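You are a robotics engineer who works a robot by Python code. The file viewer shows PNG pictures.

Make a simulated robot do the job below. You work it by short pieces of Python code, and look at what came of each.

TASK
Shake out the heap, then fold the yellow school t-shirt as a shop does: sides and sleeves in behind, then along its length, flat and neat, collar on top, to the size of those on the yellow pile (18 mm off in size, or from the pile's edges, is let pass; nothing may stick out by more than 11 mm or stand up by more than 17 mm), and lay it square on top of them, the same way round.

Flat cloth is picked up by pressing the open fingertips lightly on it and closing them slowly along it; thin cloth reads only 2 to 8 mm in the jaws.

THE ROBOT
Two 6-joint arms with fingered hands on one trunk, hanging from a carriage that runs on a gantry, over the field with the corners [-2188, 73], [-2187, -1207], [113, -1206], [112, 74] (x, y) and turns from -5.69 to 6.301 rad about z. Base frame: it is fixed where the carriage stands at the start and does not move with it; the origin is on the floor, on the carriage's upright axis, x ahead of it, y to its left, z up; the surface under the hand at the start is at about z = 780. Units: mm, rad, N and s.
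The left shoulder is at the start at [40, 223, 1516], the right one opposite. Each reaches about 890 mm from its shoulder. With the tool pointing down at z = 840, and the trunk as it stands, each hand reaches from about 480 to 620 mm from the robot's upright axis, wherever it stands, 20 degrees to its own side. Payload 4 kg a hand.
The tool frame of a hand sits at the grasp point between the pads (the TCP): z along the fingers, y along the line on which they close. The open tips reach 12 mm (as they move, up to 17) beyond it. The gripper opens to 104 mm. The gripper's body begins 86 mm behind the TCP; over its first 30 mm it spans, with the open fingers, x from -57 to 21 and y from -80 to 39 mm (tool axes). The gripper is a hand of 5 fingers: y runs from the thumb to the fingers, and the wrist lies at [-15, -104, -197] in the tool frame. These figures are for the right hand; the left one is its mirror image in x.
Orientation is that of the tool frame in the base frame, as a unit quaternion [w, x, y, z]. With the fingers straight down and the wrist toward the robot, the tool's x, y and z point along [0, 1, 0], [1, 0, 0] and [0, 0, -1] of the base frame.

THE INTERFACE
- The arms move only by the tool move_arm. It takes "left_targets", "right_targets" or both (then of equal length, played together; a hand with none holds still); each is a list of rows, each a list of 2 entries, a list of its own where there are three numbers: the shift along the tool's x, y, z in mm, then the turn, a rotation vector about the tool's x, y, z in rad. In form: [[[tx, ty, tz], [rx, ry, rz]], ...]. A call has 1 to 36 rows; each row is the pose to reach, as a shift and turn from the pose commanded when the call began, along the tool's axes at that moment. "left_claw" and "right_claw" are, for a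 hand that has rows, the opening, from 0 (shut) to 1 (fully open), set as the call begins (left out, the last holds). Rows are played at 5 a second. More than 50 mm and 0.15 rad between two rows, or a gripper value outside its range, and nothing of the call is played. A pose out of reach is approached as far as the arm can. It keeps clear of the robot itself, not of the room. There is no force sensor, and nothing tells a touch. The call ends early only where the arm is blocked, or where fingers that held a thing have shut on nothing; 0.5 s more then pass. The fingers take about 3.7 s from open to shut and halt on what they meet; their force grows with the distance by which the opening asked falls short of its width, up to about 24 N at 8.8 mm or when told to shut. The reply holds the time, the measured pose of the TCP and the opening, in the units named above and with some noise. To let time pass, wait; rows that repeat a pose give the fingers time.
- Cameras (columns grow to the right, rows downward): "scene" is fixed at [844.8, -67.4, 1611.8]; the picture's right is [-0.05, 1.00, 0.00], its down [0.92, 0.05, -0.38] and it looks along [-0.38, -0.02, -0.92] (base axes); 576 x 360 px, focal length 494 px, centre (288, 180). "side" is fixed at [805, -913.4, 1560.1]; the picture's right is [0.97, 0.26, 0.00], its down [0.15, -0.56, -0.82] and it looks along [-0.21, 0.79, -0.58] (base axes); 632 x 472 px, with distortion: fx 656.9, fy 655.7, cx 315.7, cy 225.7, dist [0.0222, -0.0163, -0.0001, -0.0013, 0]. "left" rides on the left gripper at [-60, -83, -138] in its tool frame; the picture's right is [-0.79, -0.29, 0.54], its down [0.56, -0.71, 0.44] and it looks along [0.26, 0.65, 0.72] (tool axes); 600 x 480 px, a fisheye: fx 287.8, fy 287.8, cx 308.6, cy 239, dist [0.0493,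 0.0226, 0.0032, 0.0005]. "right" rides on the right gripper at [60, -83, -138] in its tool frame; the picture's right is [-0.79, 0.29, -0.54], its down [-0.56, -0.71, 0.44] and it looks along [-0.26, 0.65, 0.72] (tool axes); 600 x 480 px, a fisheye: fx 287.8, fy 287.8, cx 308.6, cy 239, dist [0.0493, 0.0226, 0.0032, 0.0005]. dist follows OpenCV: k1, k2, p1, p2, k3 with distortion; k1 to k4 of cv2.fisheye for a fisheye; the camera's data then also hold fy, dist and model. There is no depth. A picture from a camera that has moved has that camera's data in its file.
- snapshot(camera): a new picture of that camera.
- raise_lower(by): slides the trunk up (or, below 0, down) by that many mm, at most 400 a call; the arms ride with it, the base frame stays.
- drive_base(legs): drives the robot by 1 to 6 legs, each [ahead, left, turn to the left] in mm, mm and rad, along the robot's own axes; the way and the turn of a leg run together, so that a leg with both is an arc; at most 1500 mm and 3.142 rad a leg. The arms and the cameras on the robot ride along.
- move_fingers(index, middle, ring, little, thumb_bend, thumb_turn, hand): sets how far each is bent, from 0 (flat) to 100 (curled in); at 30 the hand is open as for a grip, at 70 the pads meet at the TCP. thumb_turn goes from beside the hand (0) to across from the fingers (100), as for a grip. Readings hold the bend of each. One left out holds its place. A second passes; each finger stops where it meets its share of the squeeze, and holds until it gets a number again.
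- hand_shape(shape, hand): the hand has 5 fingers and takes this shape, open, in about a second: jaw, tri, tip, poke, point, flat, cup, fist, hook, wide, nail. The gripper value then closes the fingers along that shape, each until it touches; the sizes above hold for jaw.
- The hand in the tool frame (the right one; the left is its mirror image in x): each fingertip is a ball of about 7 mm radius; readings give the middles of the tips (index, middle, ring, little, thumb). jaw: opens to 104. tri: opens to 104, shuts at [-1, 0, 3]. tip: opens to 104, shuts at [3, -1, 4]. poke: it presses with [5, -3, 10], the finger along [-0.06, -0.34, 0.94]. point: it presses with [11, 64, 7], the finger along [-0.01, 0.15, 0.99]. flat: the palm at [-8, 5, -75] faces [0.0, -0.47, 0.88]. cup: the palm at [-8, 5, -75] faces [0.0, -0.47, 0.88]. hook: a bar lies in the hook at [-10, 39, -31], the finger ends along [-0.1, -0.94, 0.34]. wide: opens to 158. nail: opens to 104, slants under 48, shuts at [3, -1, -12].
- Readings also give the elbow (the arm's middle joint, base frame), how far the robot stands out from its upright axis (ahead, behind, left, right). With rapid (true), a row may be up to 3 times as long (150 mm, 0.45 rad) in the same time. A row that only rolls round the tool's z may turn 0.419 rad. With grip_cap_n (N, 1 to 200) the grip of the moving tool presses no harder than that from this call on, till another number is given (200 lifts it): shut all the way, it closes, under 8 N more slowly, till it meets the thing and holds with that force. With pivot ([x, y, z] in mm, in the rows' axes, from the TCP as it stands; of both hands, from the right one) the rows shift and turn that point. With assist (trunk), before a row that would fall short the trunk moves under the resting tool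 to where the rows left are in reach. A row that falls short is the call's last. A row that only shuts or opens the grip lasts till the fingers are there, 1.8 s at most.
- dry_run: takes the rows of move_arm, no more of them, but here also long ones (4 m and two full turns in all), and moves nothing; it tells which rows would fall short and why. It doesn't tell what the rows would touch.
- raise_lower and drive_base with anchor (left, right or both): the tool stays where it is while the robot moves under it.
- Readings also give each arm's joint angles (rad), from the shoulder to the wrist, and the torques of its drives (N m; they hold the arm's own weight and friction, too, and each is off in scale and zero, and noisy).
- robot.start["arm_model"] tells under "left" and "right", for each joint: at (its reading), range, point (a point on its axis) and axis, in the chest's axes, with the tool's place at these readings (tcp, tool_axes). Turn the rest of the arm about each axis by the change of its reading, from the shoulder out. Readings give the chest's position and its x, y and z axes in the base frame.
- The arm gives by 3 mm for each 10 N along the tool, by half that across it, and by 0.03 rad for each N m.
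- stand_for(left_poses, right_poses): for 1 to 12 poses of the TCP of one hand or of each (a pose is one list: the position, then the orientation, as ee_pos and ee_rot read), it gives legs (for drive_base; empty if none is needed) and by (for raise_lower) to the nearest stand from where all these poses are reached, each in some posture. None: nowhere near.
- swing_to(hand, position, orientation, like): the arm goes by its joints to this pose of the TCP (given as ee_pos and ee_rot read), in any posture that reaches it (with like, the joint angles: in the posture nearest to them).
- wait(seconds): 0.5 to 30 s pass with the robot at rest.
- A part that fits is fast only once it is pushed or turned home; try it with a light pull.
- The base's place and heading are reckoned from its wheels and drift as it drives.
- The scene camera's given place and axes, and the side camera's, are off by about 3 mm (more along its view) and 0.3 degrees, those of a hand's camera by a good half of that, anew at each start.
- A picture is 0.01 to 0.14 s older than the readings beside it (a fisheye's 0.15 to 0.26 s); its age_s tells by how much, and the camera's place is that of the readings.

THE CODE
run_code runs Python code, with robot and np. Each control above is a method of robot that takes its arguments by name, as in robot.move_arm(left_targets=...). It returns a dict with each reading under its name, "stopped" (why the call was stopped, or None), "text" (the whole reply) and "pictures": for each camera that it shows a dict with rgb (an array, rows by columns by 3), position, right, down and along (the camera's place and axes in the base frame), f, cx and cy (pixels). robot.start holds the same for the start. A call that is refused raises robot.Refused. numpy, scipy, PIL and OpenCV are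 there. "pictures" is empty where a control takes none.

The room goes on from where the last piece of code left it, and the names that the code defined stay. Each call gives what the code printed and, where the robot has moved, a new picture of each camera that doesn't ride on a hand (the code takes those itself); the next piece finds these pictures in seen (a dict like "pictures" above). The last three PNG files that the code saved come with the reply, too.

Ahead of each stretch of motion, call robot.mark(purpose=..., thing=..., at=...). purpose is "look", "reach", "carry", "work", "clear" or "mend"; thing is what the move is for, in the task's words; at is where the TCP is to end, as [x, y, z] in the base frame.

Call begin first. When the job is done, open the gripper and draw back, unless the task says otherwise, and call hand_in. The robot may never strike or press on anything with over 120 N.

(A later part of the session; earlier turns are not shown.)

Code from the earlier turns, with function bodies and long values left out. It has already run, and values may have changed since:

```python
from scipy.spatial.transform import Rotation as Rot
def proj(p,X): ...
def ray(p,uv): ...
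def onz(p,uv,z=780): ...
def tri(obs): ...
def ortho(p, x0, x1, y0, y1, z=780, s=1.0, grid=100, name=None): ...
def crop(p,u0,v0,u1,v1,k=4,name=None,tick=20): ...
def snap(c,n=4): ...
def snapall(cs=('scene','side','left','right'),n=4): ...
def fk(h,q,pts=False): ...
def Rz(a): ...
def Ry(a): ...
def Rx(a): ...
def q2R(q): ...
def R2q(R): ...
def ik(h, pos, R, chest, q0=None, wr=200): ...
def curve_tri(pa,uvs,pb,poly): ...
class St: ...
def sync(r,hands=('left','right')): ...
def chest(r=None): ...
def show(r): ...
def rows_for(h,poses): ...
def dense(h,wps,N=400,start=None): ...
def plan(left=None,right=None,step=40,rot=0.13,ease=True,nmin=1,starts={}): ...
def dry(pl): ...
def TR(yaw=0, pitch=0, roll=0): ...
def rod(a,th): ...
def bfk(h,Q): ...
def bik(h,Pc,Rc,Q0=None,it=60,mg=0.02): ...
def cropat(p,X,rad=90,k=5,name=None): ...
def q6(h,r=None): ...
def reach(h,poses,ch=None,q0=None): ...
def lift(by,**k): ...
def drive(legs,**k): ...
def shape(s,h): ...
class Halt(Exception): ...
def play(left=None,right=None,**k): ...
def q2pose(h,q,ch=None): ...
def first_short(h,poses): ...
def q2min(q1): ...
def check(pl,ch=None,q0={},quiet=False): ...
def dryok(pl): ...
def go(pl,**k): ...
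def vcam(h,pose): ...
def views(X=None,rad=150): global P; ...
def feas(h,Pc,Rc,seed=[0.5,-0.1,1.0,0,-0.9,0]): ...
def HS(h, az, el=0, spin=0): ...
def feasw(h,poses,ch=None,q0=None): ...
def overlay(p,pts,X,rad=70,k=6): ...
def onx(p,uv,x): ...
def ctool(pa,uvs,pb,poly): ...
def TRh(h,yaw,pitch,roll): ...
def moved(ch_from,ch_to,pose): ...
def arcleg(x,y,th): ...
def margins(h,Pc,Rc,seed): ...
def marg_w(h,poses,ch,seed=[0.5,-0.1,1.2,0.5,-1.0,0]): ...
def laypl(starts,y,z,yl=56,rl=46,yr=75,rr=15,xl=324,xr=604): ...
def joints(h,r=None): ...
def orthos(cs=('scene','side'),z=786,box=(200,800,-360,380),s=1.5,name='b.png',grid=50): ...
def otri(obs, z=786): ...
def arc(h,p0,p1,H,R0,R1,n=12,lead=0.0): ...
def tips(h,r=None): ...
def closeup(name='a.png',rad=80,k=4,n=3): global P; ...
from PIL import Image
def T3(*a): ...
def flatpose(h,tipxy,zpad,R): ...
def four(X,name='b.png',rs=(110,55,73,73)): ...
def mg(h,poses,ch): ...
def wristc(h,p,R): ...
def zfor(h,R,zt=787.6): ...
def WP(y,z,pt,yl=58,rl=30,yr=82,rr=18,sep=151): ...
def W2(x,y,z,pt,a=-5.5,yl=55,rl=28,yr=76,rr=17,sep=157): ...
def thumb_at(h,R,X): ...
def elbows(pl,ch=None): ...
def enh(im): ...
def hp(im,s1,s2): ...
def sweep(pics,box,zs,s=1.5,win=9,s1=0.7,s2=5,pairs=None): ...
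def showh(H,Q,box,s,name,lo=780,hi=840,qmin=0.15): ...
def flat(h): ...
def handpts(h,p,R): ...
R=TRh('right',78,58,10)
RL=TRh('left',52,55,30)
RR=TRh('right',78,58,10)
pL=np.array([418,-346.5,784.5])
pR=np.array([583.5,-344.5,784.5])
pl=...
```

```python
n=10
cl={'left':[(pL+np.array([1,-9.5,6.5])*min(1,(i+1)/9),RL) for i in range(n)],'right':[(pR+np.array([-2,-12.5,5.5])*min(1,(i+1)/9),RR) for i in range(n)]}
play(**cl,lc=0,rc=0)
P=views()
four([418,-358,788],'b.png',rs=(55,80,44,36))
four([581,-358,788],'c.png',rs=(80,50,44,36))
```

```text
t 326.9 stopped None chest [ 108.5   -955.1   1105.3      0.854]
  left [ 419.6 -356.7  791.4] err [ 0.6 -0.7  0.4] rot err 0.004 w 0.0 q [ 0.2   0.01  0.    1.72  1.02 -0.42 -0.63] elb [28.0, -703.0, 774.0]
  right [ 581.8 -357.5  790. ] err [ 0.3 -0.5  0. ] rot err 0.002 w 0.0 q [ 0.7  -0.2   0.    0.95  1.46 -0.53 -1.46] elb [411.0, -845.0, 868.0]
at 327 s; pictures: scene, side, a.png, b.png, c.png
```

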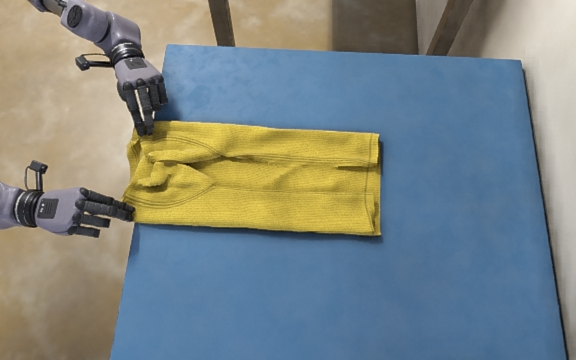

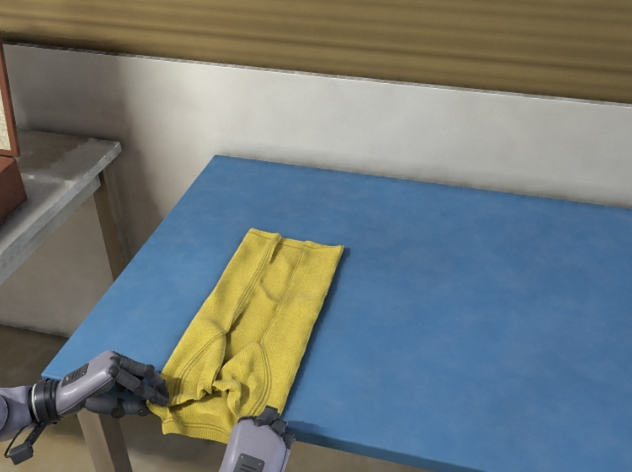

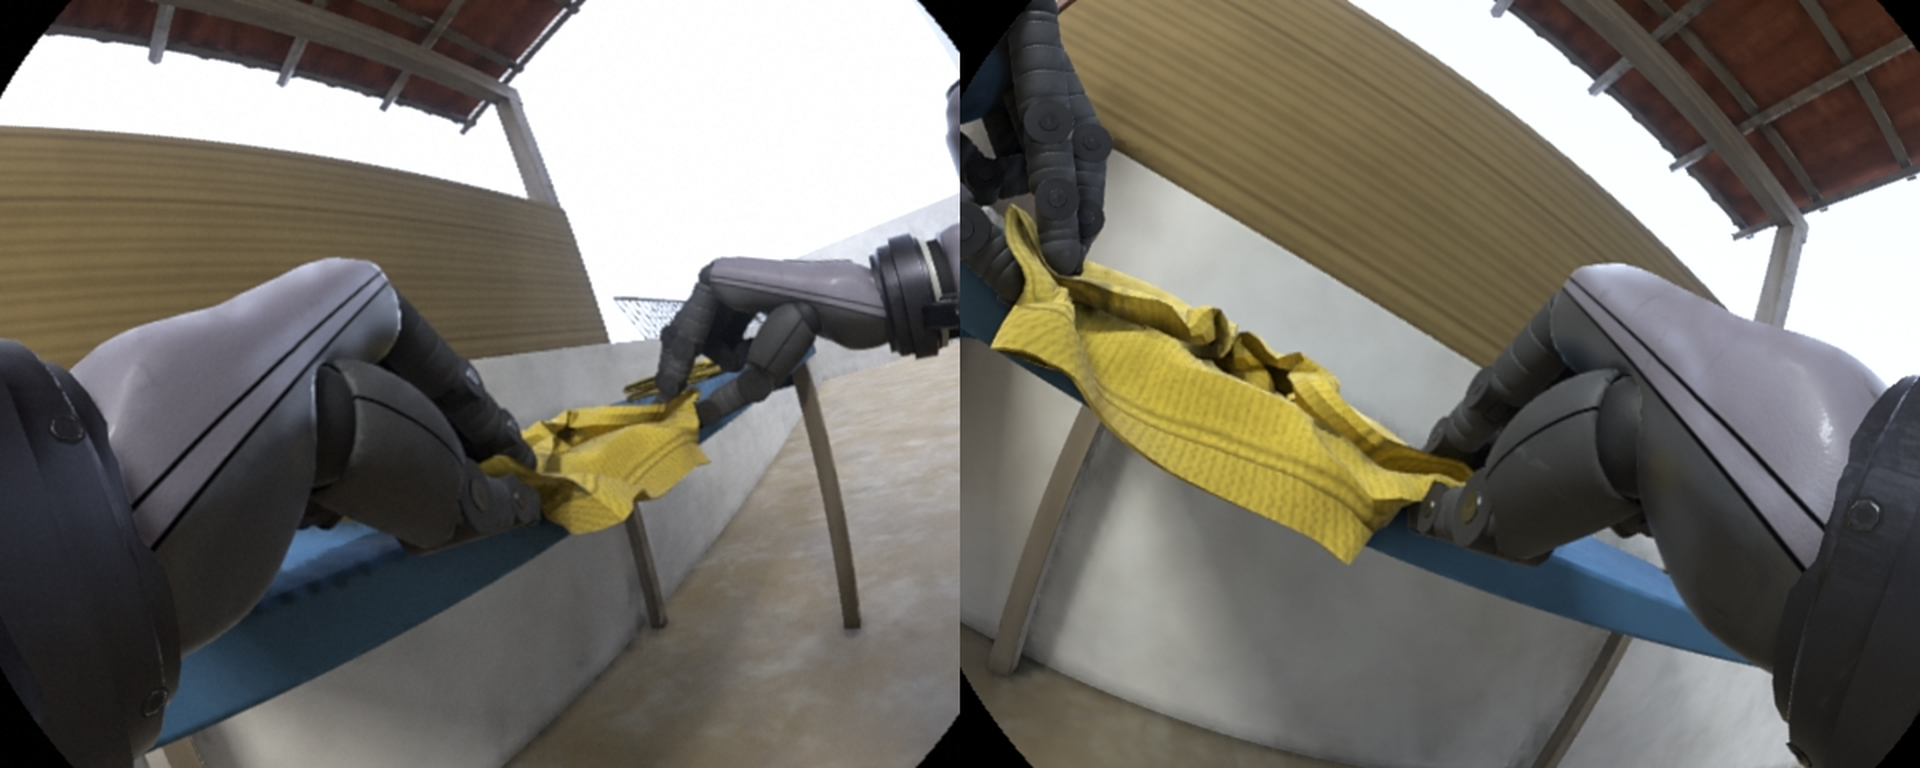

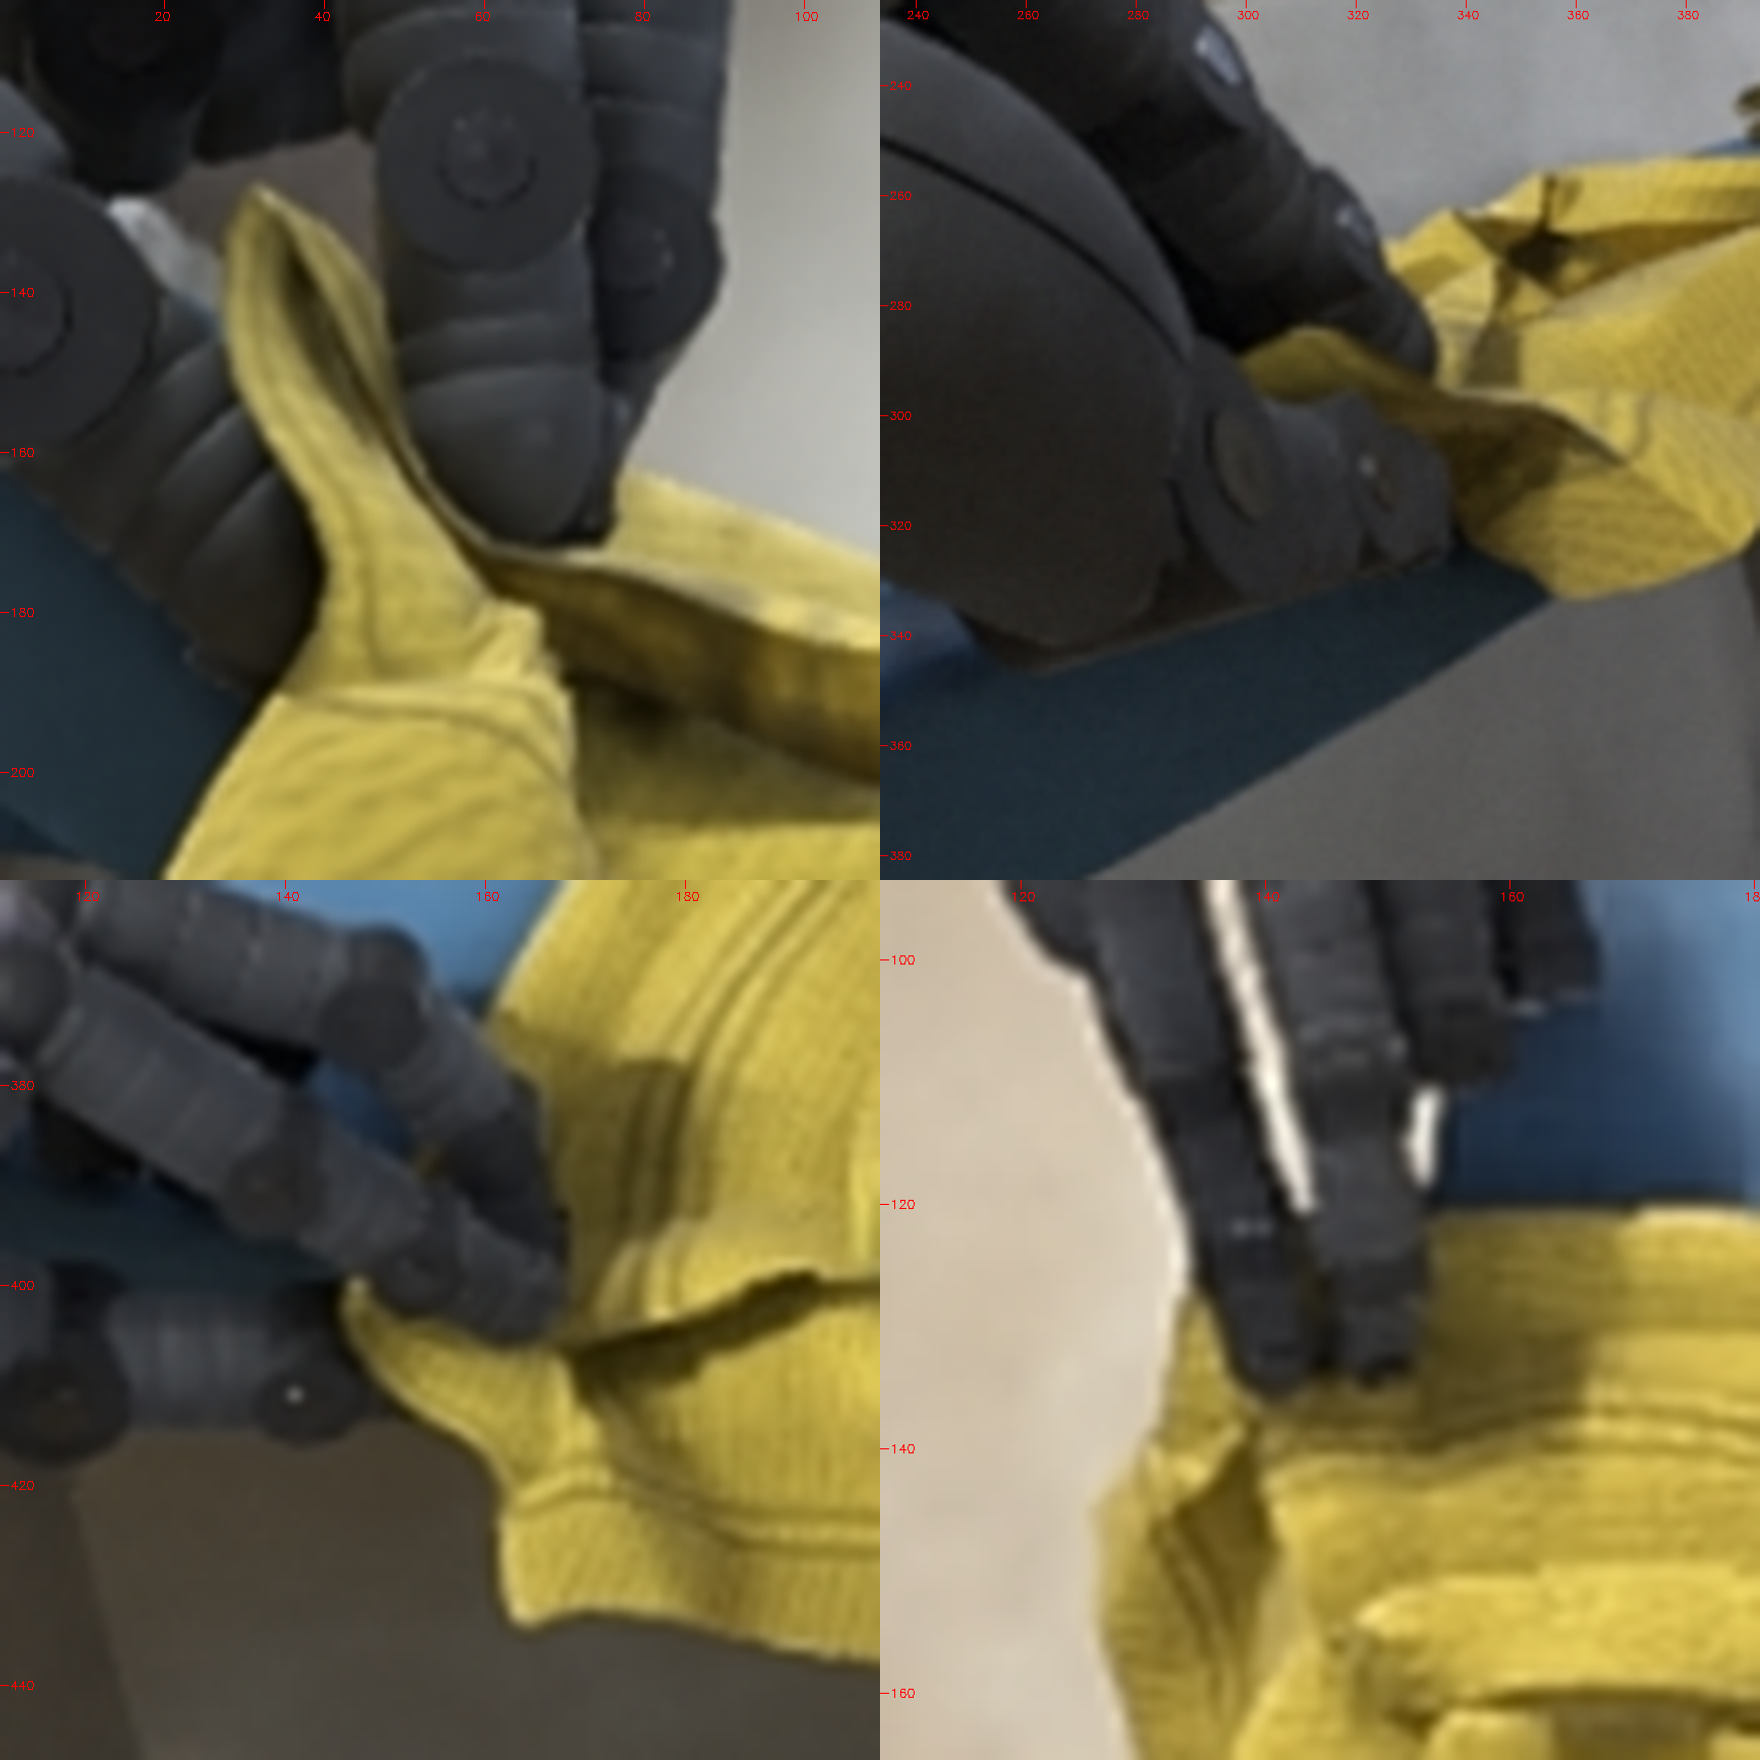

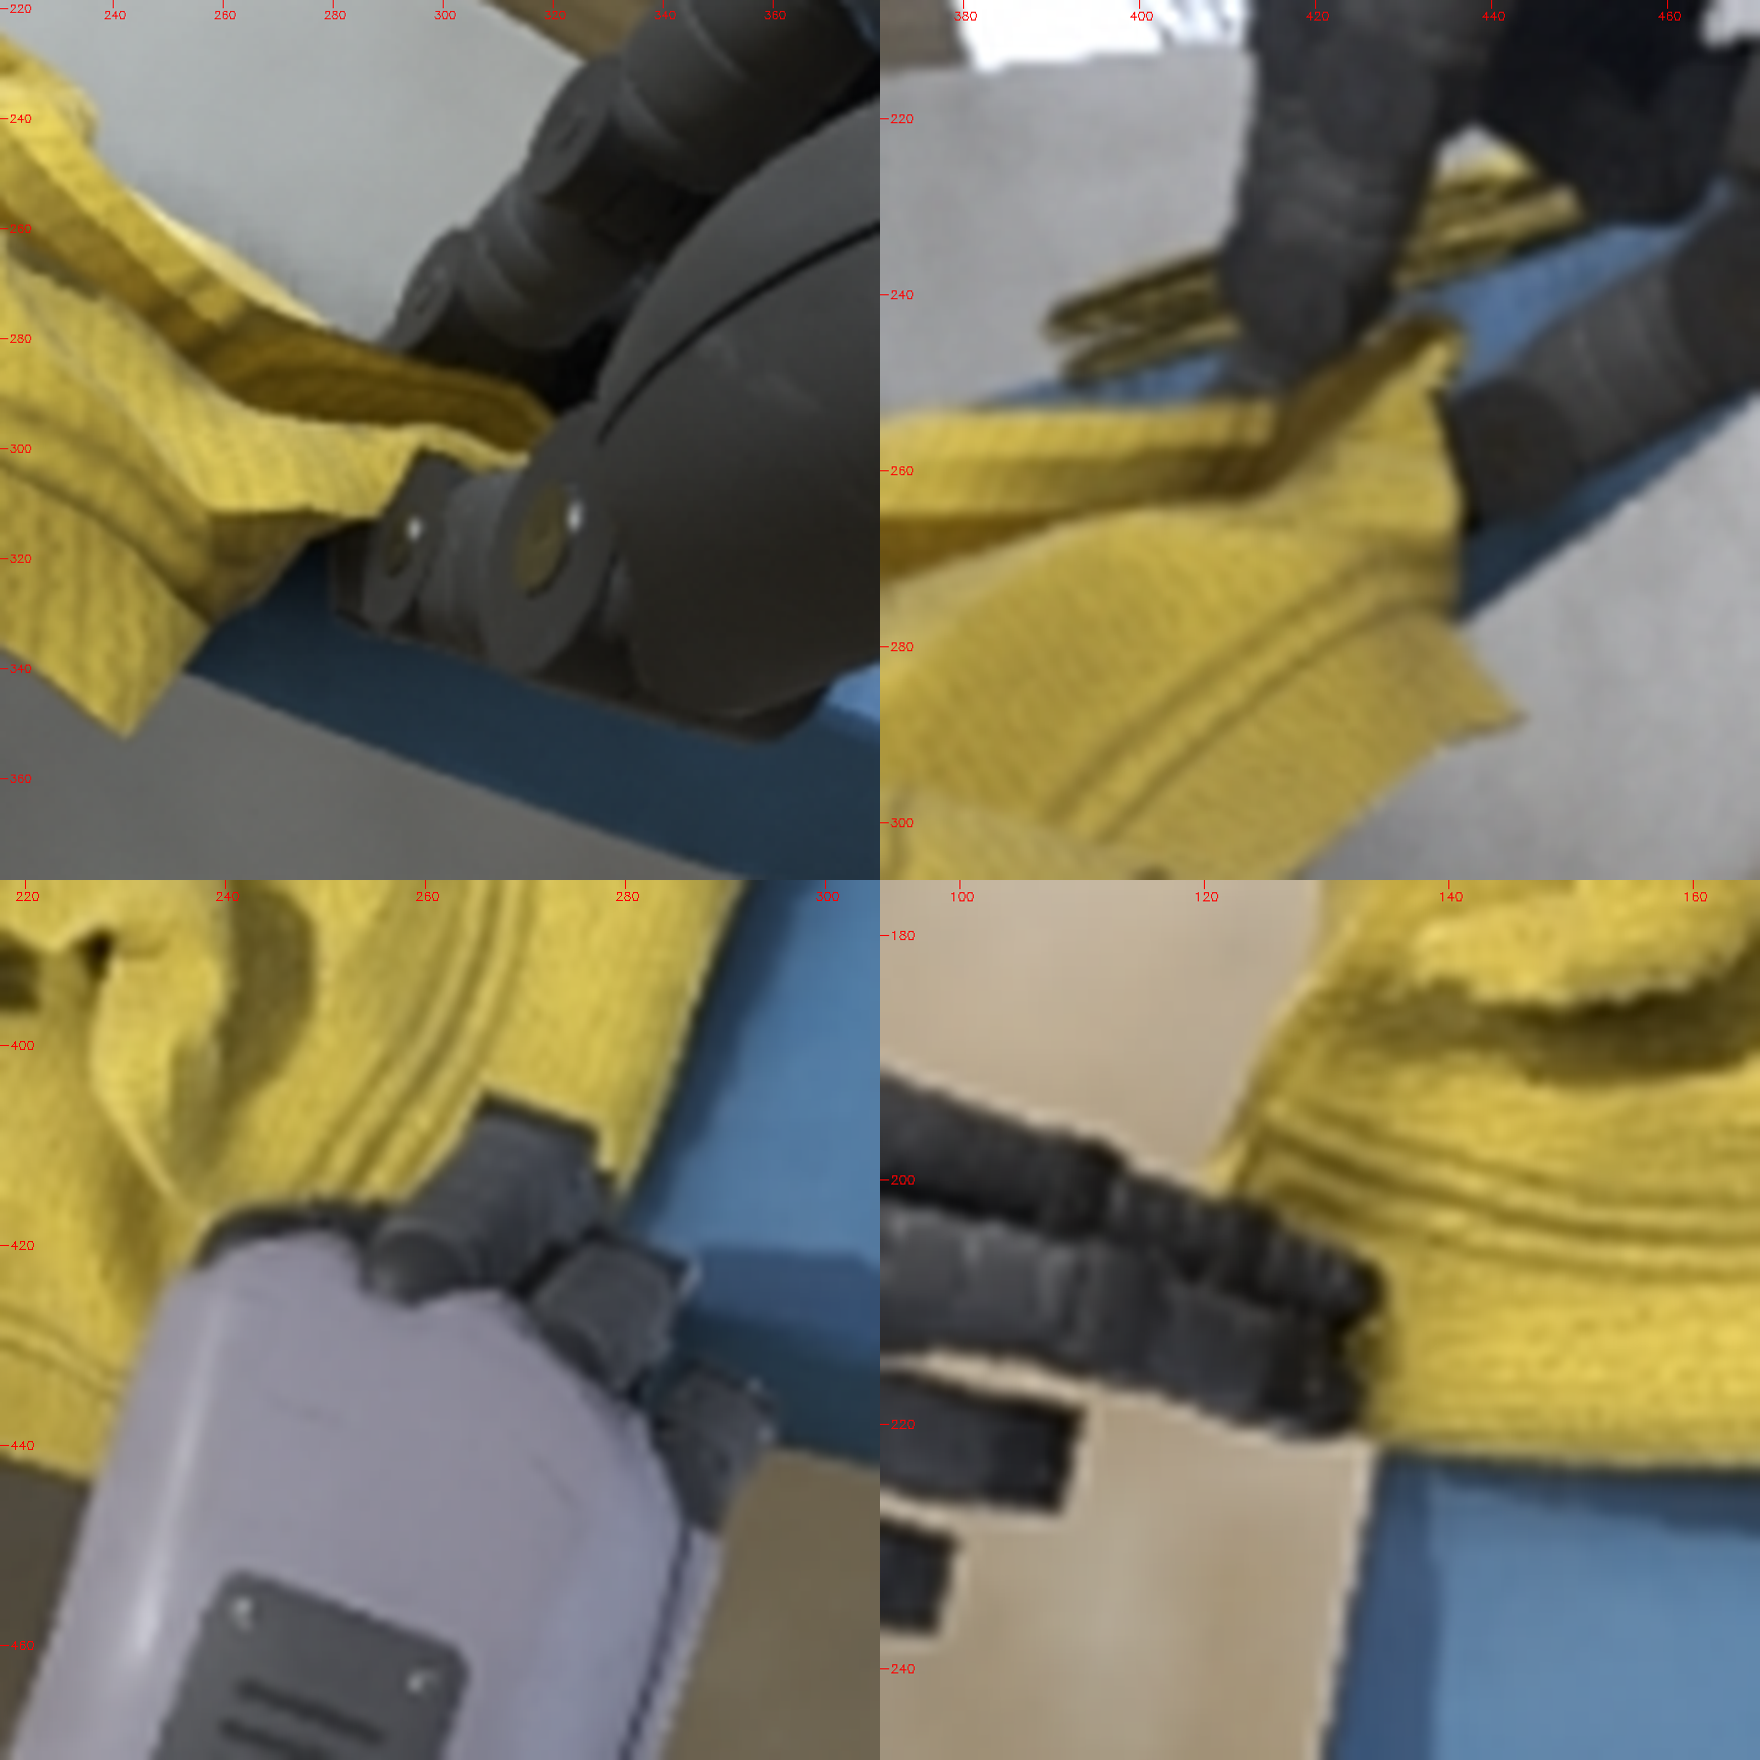

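```python
RL0,RR0=RL.copy(),RR.copy()
def turnL(th,b=0.0):
    R=Rx(-np.radians(th))@RL0
    return R@Rot.from_rotvec([0,np.radians(b),0]).as_matrix()
def turnR(th,b=0.0): return Rx(-np.radians(th))@RR0@Rot.from_rotvec([0,np.radians(b),0]).as_matrix()
print(turnL(55,15)[:,2].round(2),turnL(55,-15)[:,2].round(2),turnR(55,15)[:,2].round(2))
ch=chest()
def tab(off,z,ths,cz=1105.3,hd=0.854,cx=108.5):
    c=(cx,-off,cz,hd)
    for th in ths:
        print('off',off,'z',z,'th',th,'L',[round(float(mg('left',[((419,0,z),turnL(th,b))],c)[0]),2) for b in (-20,-10,0,10,20)],'R',[round(float(mg('right',[((582,0,z),turnR(th,b))],c)[0]),2) for b in (-15,-8,0,8,15)])
tab(615,940,(30,40)); tab(540,940,(30,45)); tab(560,880,(45,55)); tab(575,815,(50,60,70)); tab(595,815,(50,60))
```

```text
[ 0.69 -0.19 -0.7 ] [ 0.91 -0.32 -0.25] [-0.25  0.09 -0.96]
off 615 z 940 th 30 L [0.55, 0.66, 0.62, 0.48, 0.19] R [-1.0, -1.0, 0.08, 0.26, 0.41]
off 615 z 940 th 40 L [0.6, 0.67, 0.64, 0.63, 0.4] R [-1.0, -1.0, 0.07, 0.23, 0.2]
off 540 z 940 th 30 L [0.49, 0.32, -0.02, -0.38, -1.0] R [-1.0, -1.0, 0.05, 0.29, 0.5]
off 540 z 940 th 45 L [0.49, 0.4, 0.17, -0.07, -0.32] R [-1.0, -1.0, 0.08, 0.26, 0.42]
off 560 z 880 th 45 L [0.57, 0.56, 0.35, 0.1, -0.15] R [-1.0, -1.0, 0.08, 0.26, 0.41]
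off 560 z 880 th 55 L [0.62, 0.59, 0.47, 0.29, 0.1] R [-1.0, -1.0, 0.07, 0.23, 0.32]
off 575 z 815 th 50 L [0.48, 0.6, 0.52, 0.31, 0.09] R [-1.0, -1.0, 0.1, 0.26, 0.17]
off 575 z 815 th 60 L [0.53, 0.67, 0.63, 0.47, 0.31] R [-1.0, -1.0, -0.21, -1.0, -1.0]
off 575 z 815 th 70 L [0.58, 0.74, 0.74, 0.65, 0.53] R [-1.0, -1.0, -1.0, -1.0, -1.0]
off 595 z 815 th 50 L [0.47, 0.58, 0.67, 0.48, 0.27] R [-1.0, -1.0, 0.11, -0.17, -1.0]
off 595 z 815 th 60 L [0.52, 0.65, 0.78, 0.64, 0.48] R [-1.0, -1.0, -1.0, -1.0, -1.0]
at 327 s; pictures: none, as the robot has not moved
```

```python
robot.mark(purpose='work',thing='fold the yellow t-shirt along its length',at=[500,0,815])
pl=plan(left=[((419,-350,850),turnL(14)),((418,-338,940),turnL(33))],right=[((582,-350,850),turnR(14,3)),((583,-338,940),turnR(33,6))],step=30)
go(pl)
P=views()
orthos(z=790,box=(300,700,-450,150),s=2.0,name='b.png',grid=50)
```

```text
left n 7 maxerr 0.0  body 0.17@1 lim 0.38 |q5| 0.46 dq 0.27 elb y<-635 z>775 wr y<-404 z>815 end [ 0.48  0.02  1.88  0.46 -1.02  0.5 ]
right n 7 maxerr 0.0  body 0.07@2 lim 0.07 |q5| 0.54 dq 0.34 elb y<-767 z>870 wr y<-519 z>826 end [ 1.13 -0.33  0.87  0.36 -1.03 -0.37]
t 328.8 stopped None chest [ 108.2   -955.5   1105.2      0.854]
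  left [ 418.1 -338.7  939.5] err [ 0.1 -0.7 -0.5] rot err 0.006 w 0.0 q [ 0.48  0.01  0.    1.88  0.45 -1.02  0.5 ] elb [84.0, -637.0, 813.0]
  right [ 582.8 -339.4  939.6] err [-0.2 -1.4 -0.4] rot err 0.010 w 0.0 q [ 1.13 -0.33  0.    0.87  0.36 -1.04 -0.36] elb [420.0, -767.0, 993.0]
at 329 s; pictures: scene, side, a.png, b.png
```

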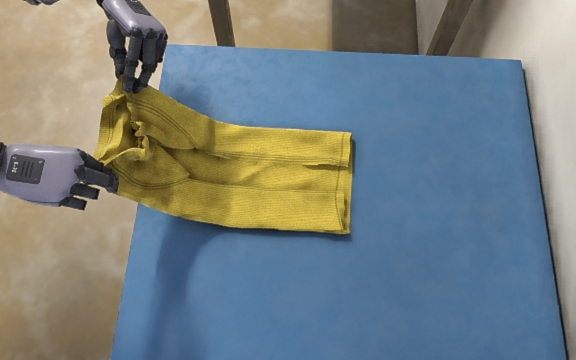

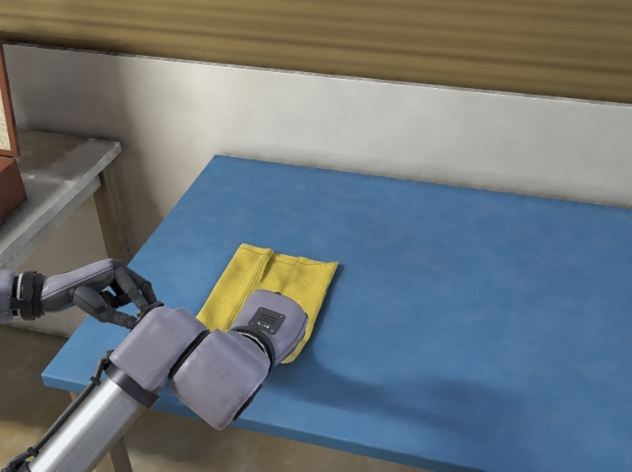

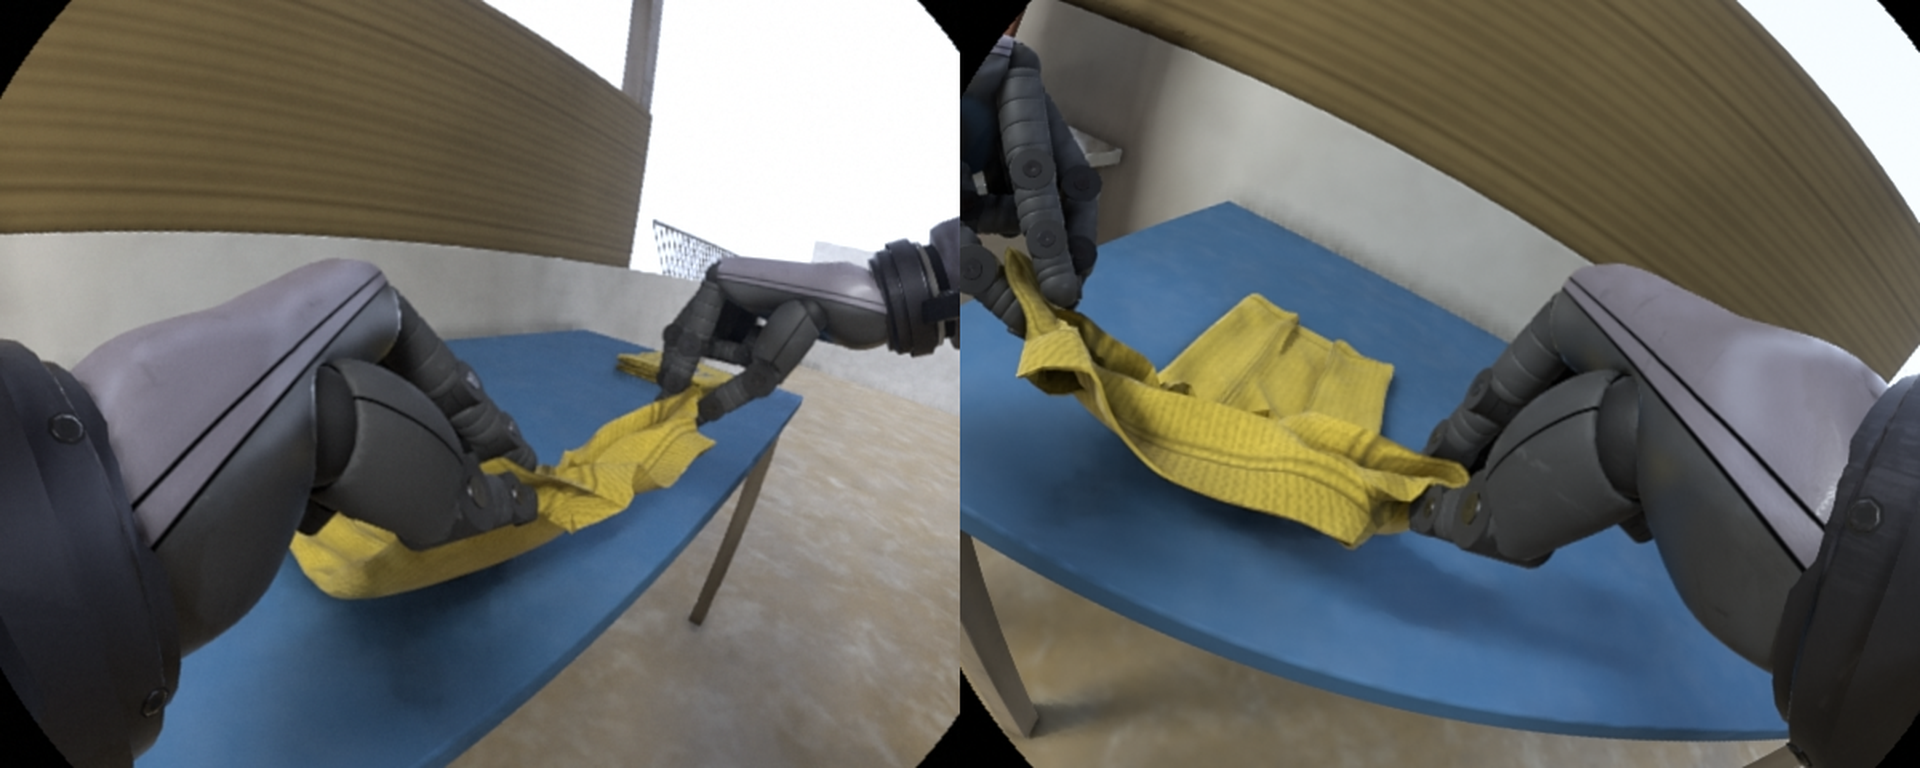

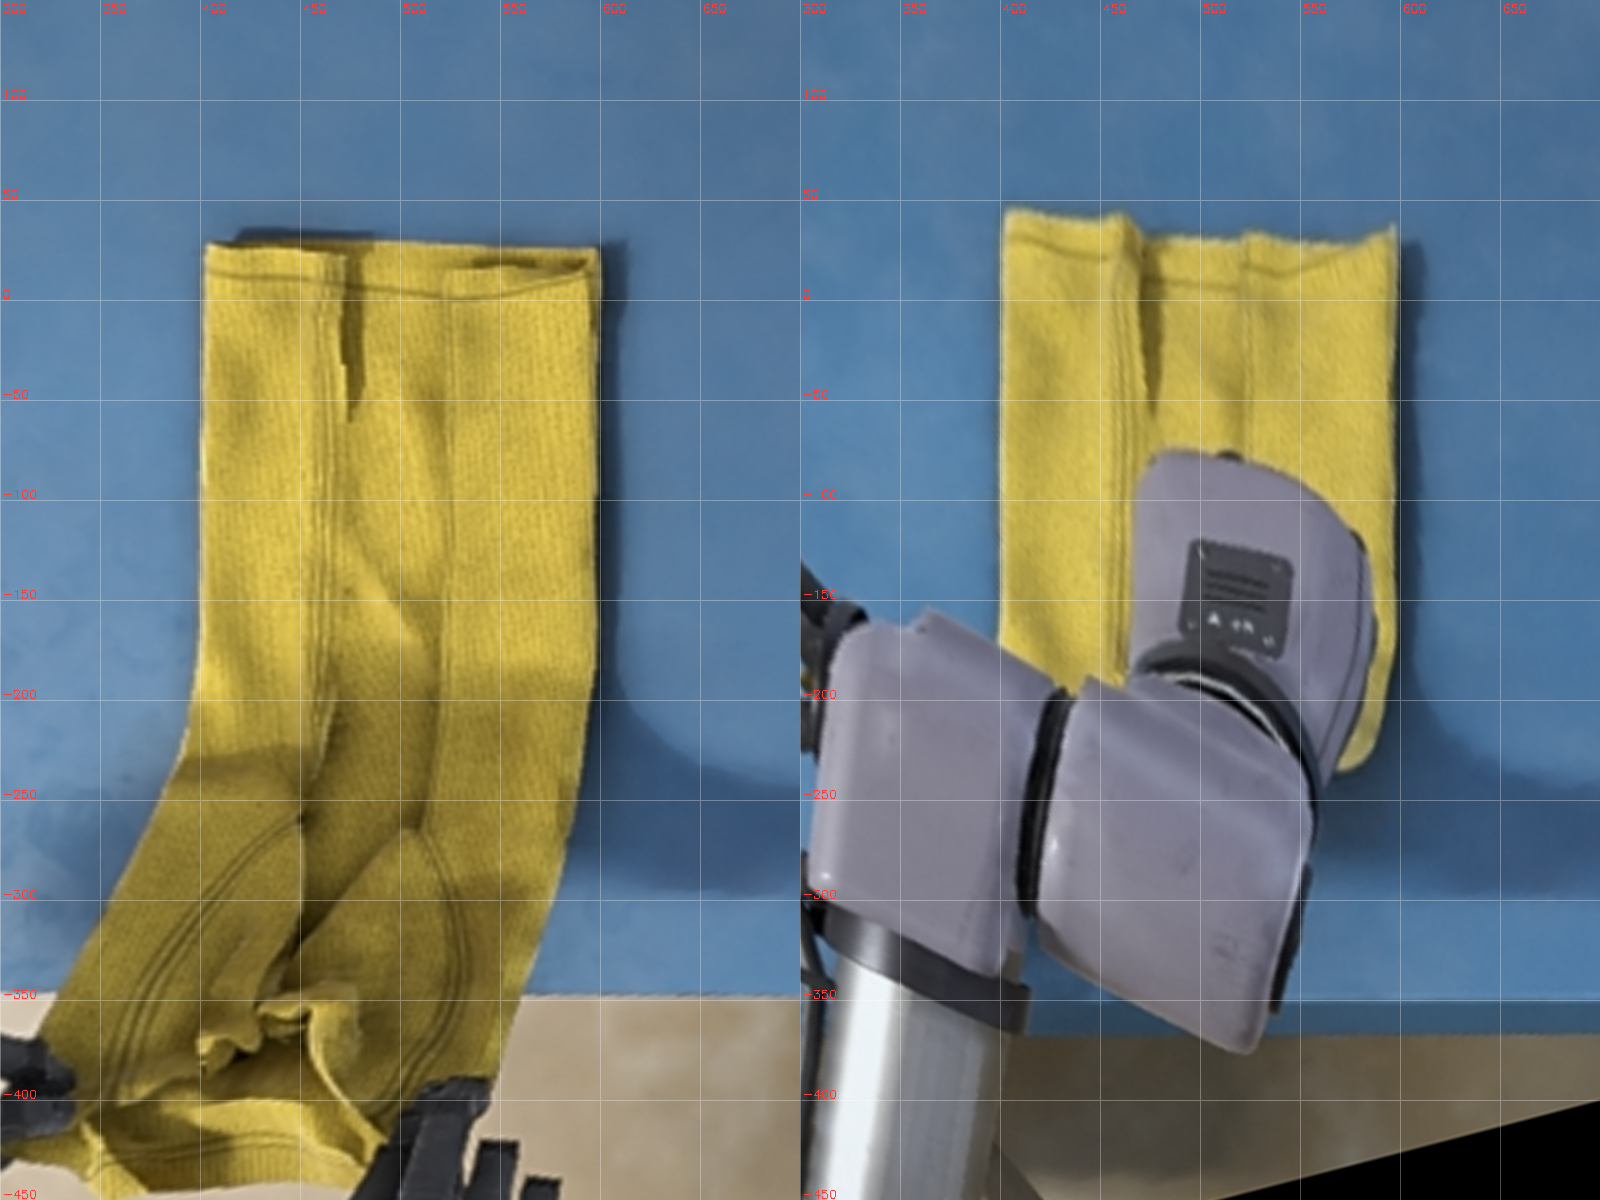

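```python
drive([arcleg(108.5,-740,0.854)])
P=views()
orthos(z=795,box=(300,700,-350,150),s=2.3,name='b.png',grid=50)
```

```text
t 331.2 stopped None chest [ 108.    -739.8   1105.3      0.856]
  left [ 416.4 -122.7  939.9] err [0. 0. 0.] rot err 0.000 w 0.0 q [ 0.48  0.02  0.    1.88  0.46 -1.02  0.5 ] elb [81.0, -420.0, 813.0]
  right [ 581.7 -122.7  939.8] err [0. 0. 0.] rot err 0.000 w 0.0 q [ 1.13 -0.33  0.    0.87  0.36 -1.03 -0.36] elb [419.0, -551.0, 993.0]
at 331 s; pictures: scene, side, a.png, b.png
```

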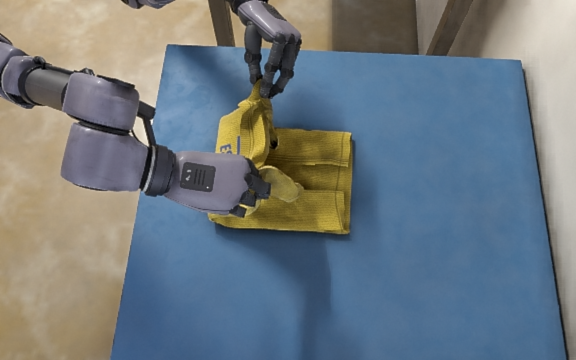

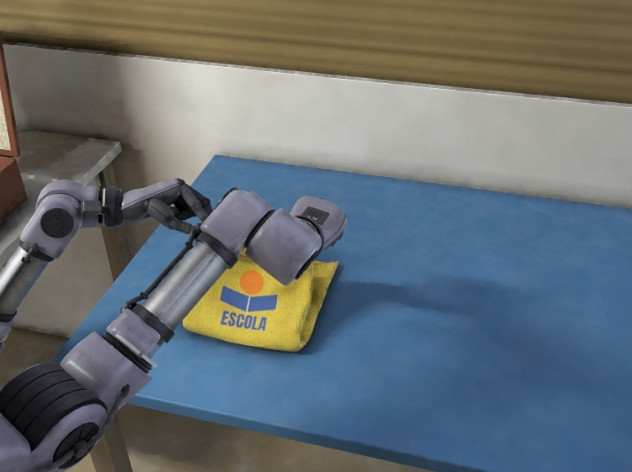

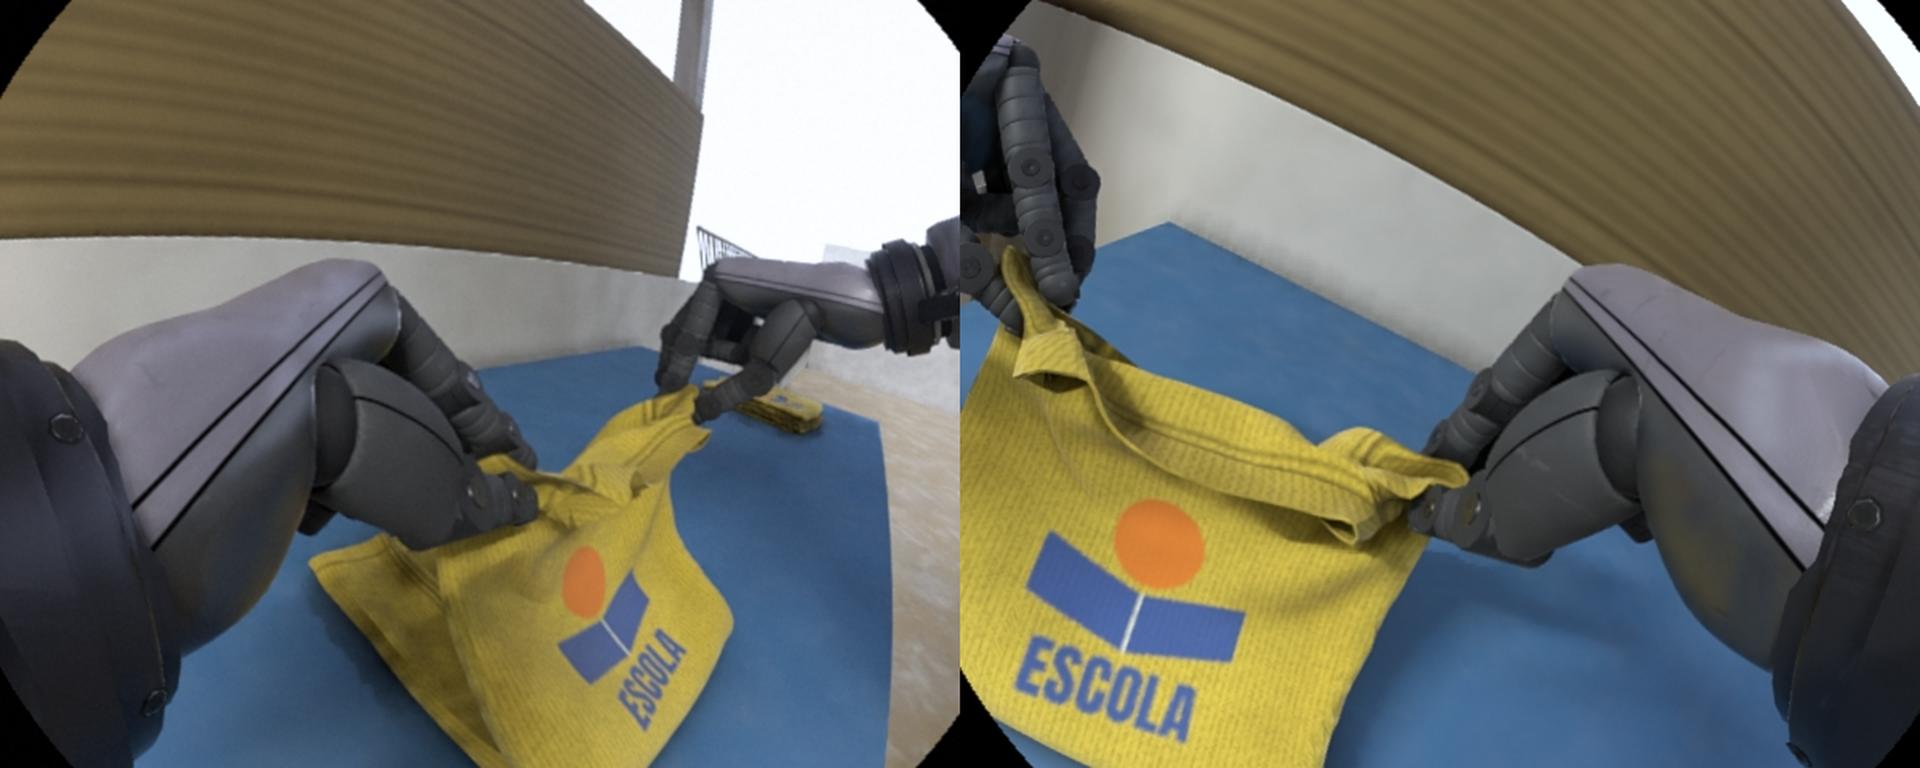

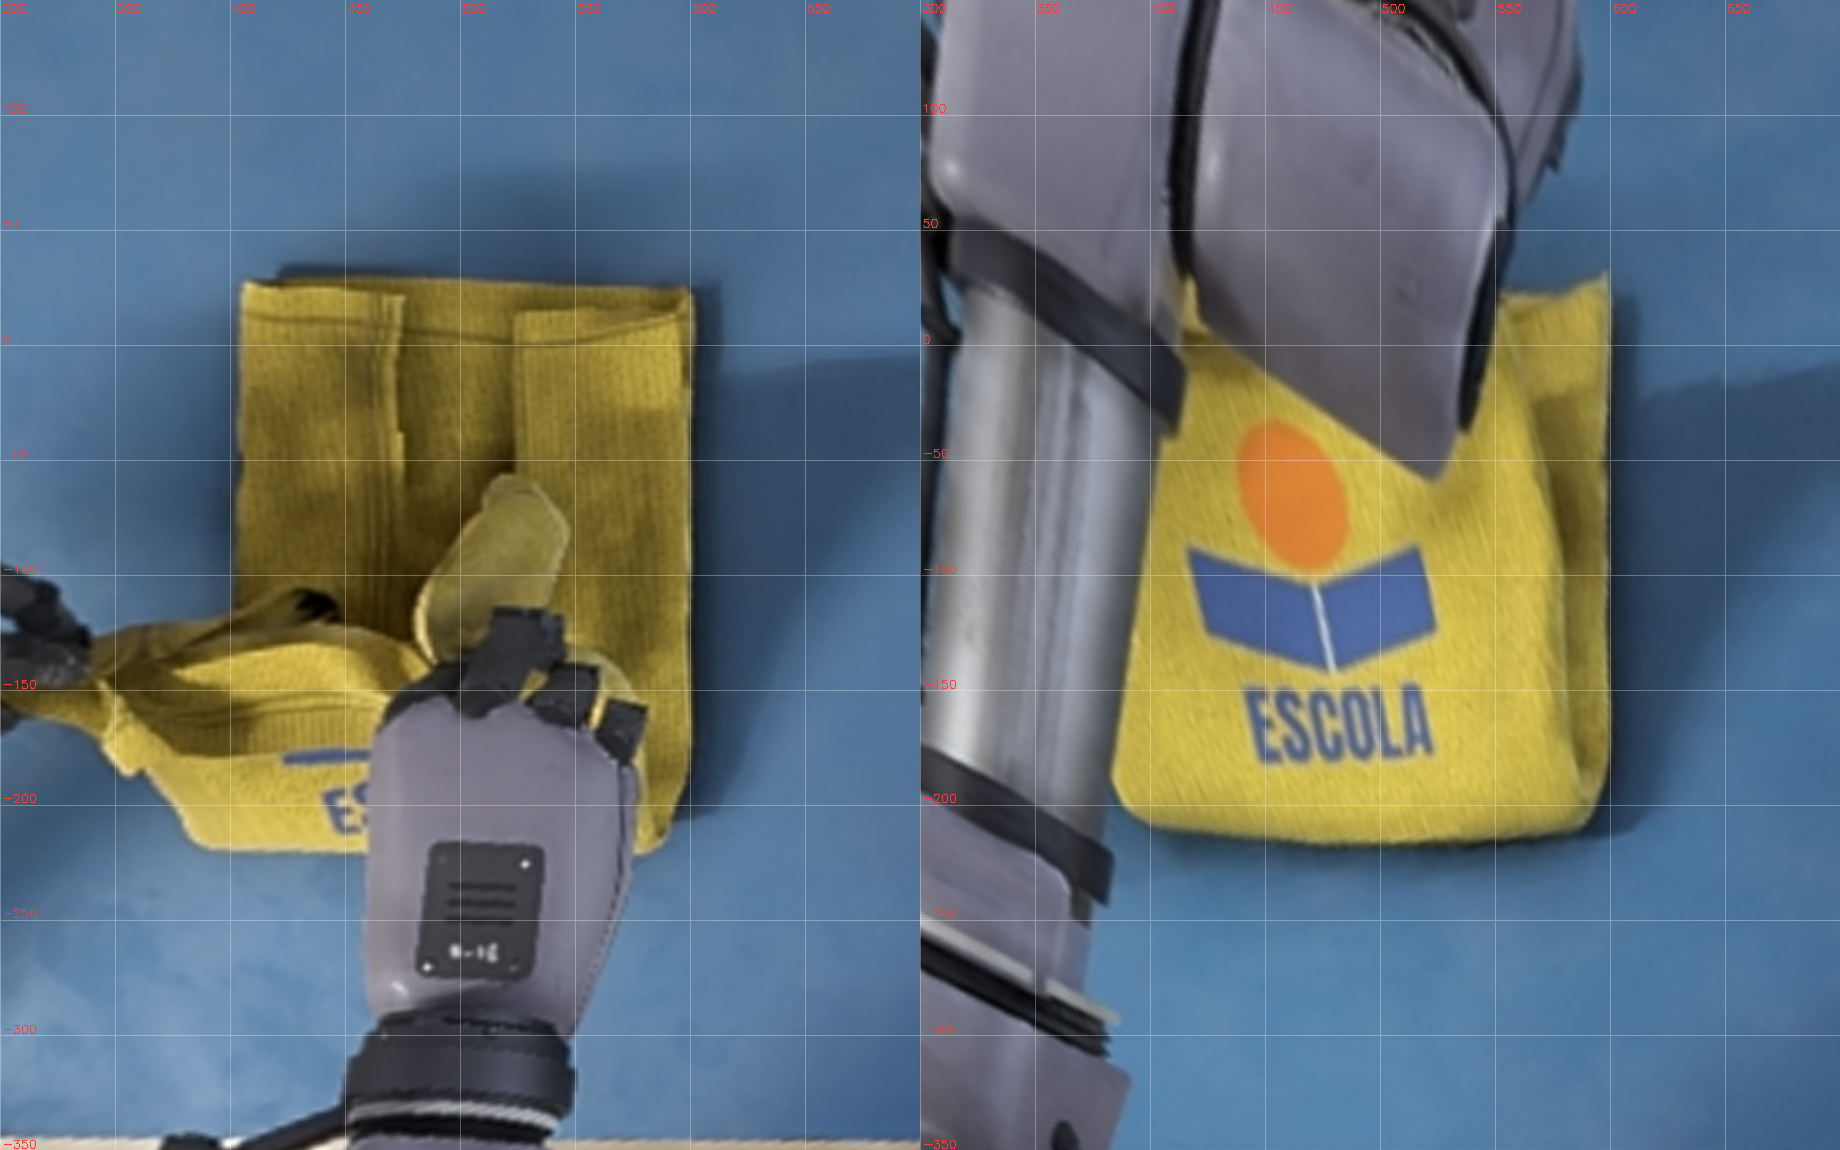

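```python
P=snapall(n=12); P40=P
Image.fromarray(enh(crop(P['scene'],205,75,360,245,10,tick=10))).save('a.png')
Image.fromarray(np.hstack([enh(crop(P['left'],170,230,470,480,3)),enh(crop(P['right'],0,150,330,400,3))])).save('b.png')
```

```text
at 335 s; pictures: a.png, b.png
```

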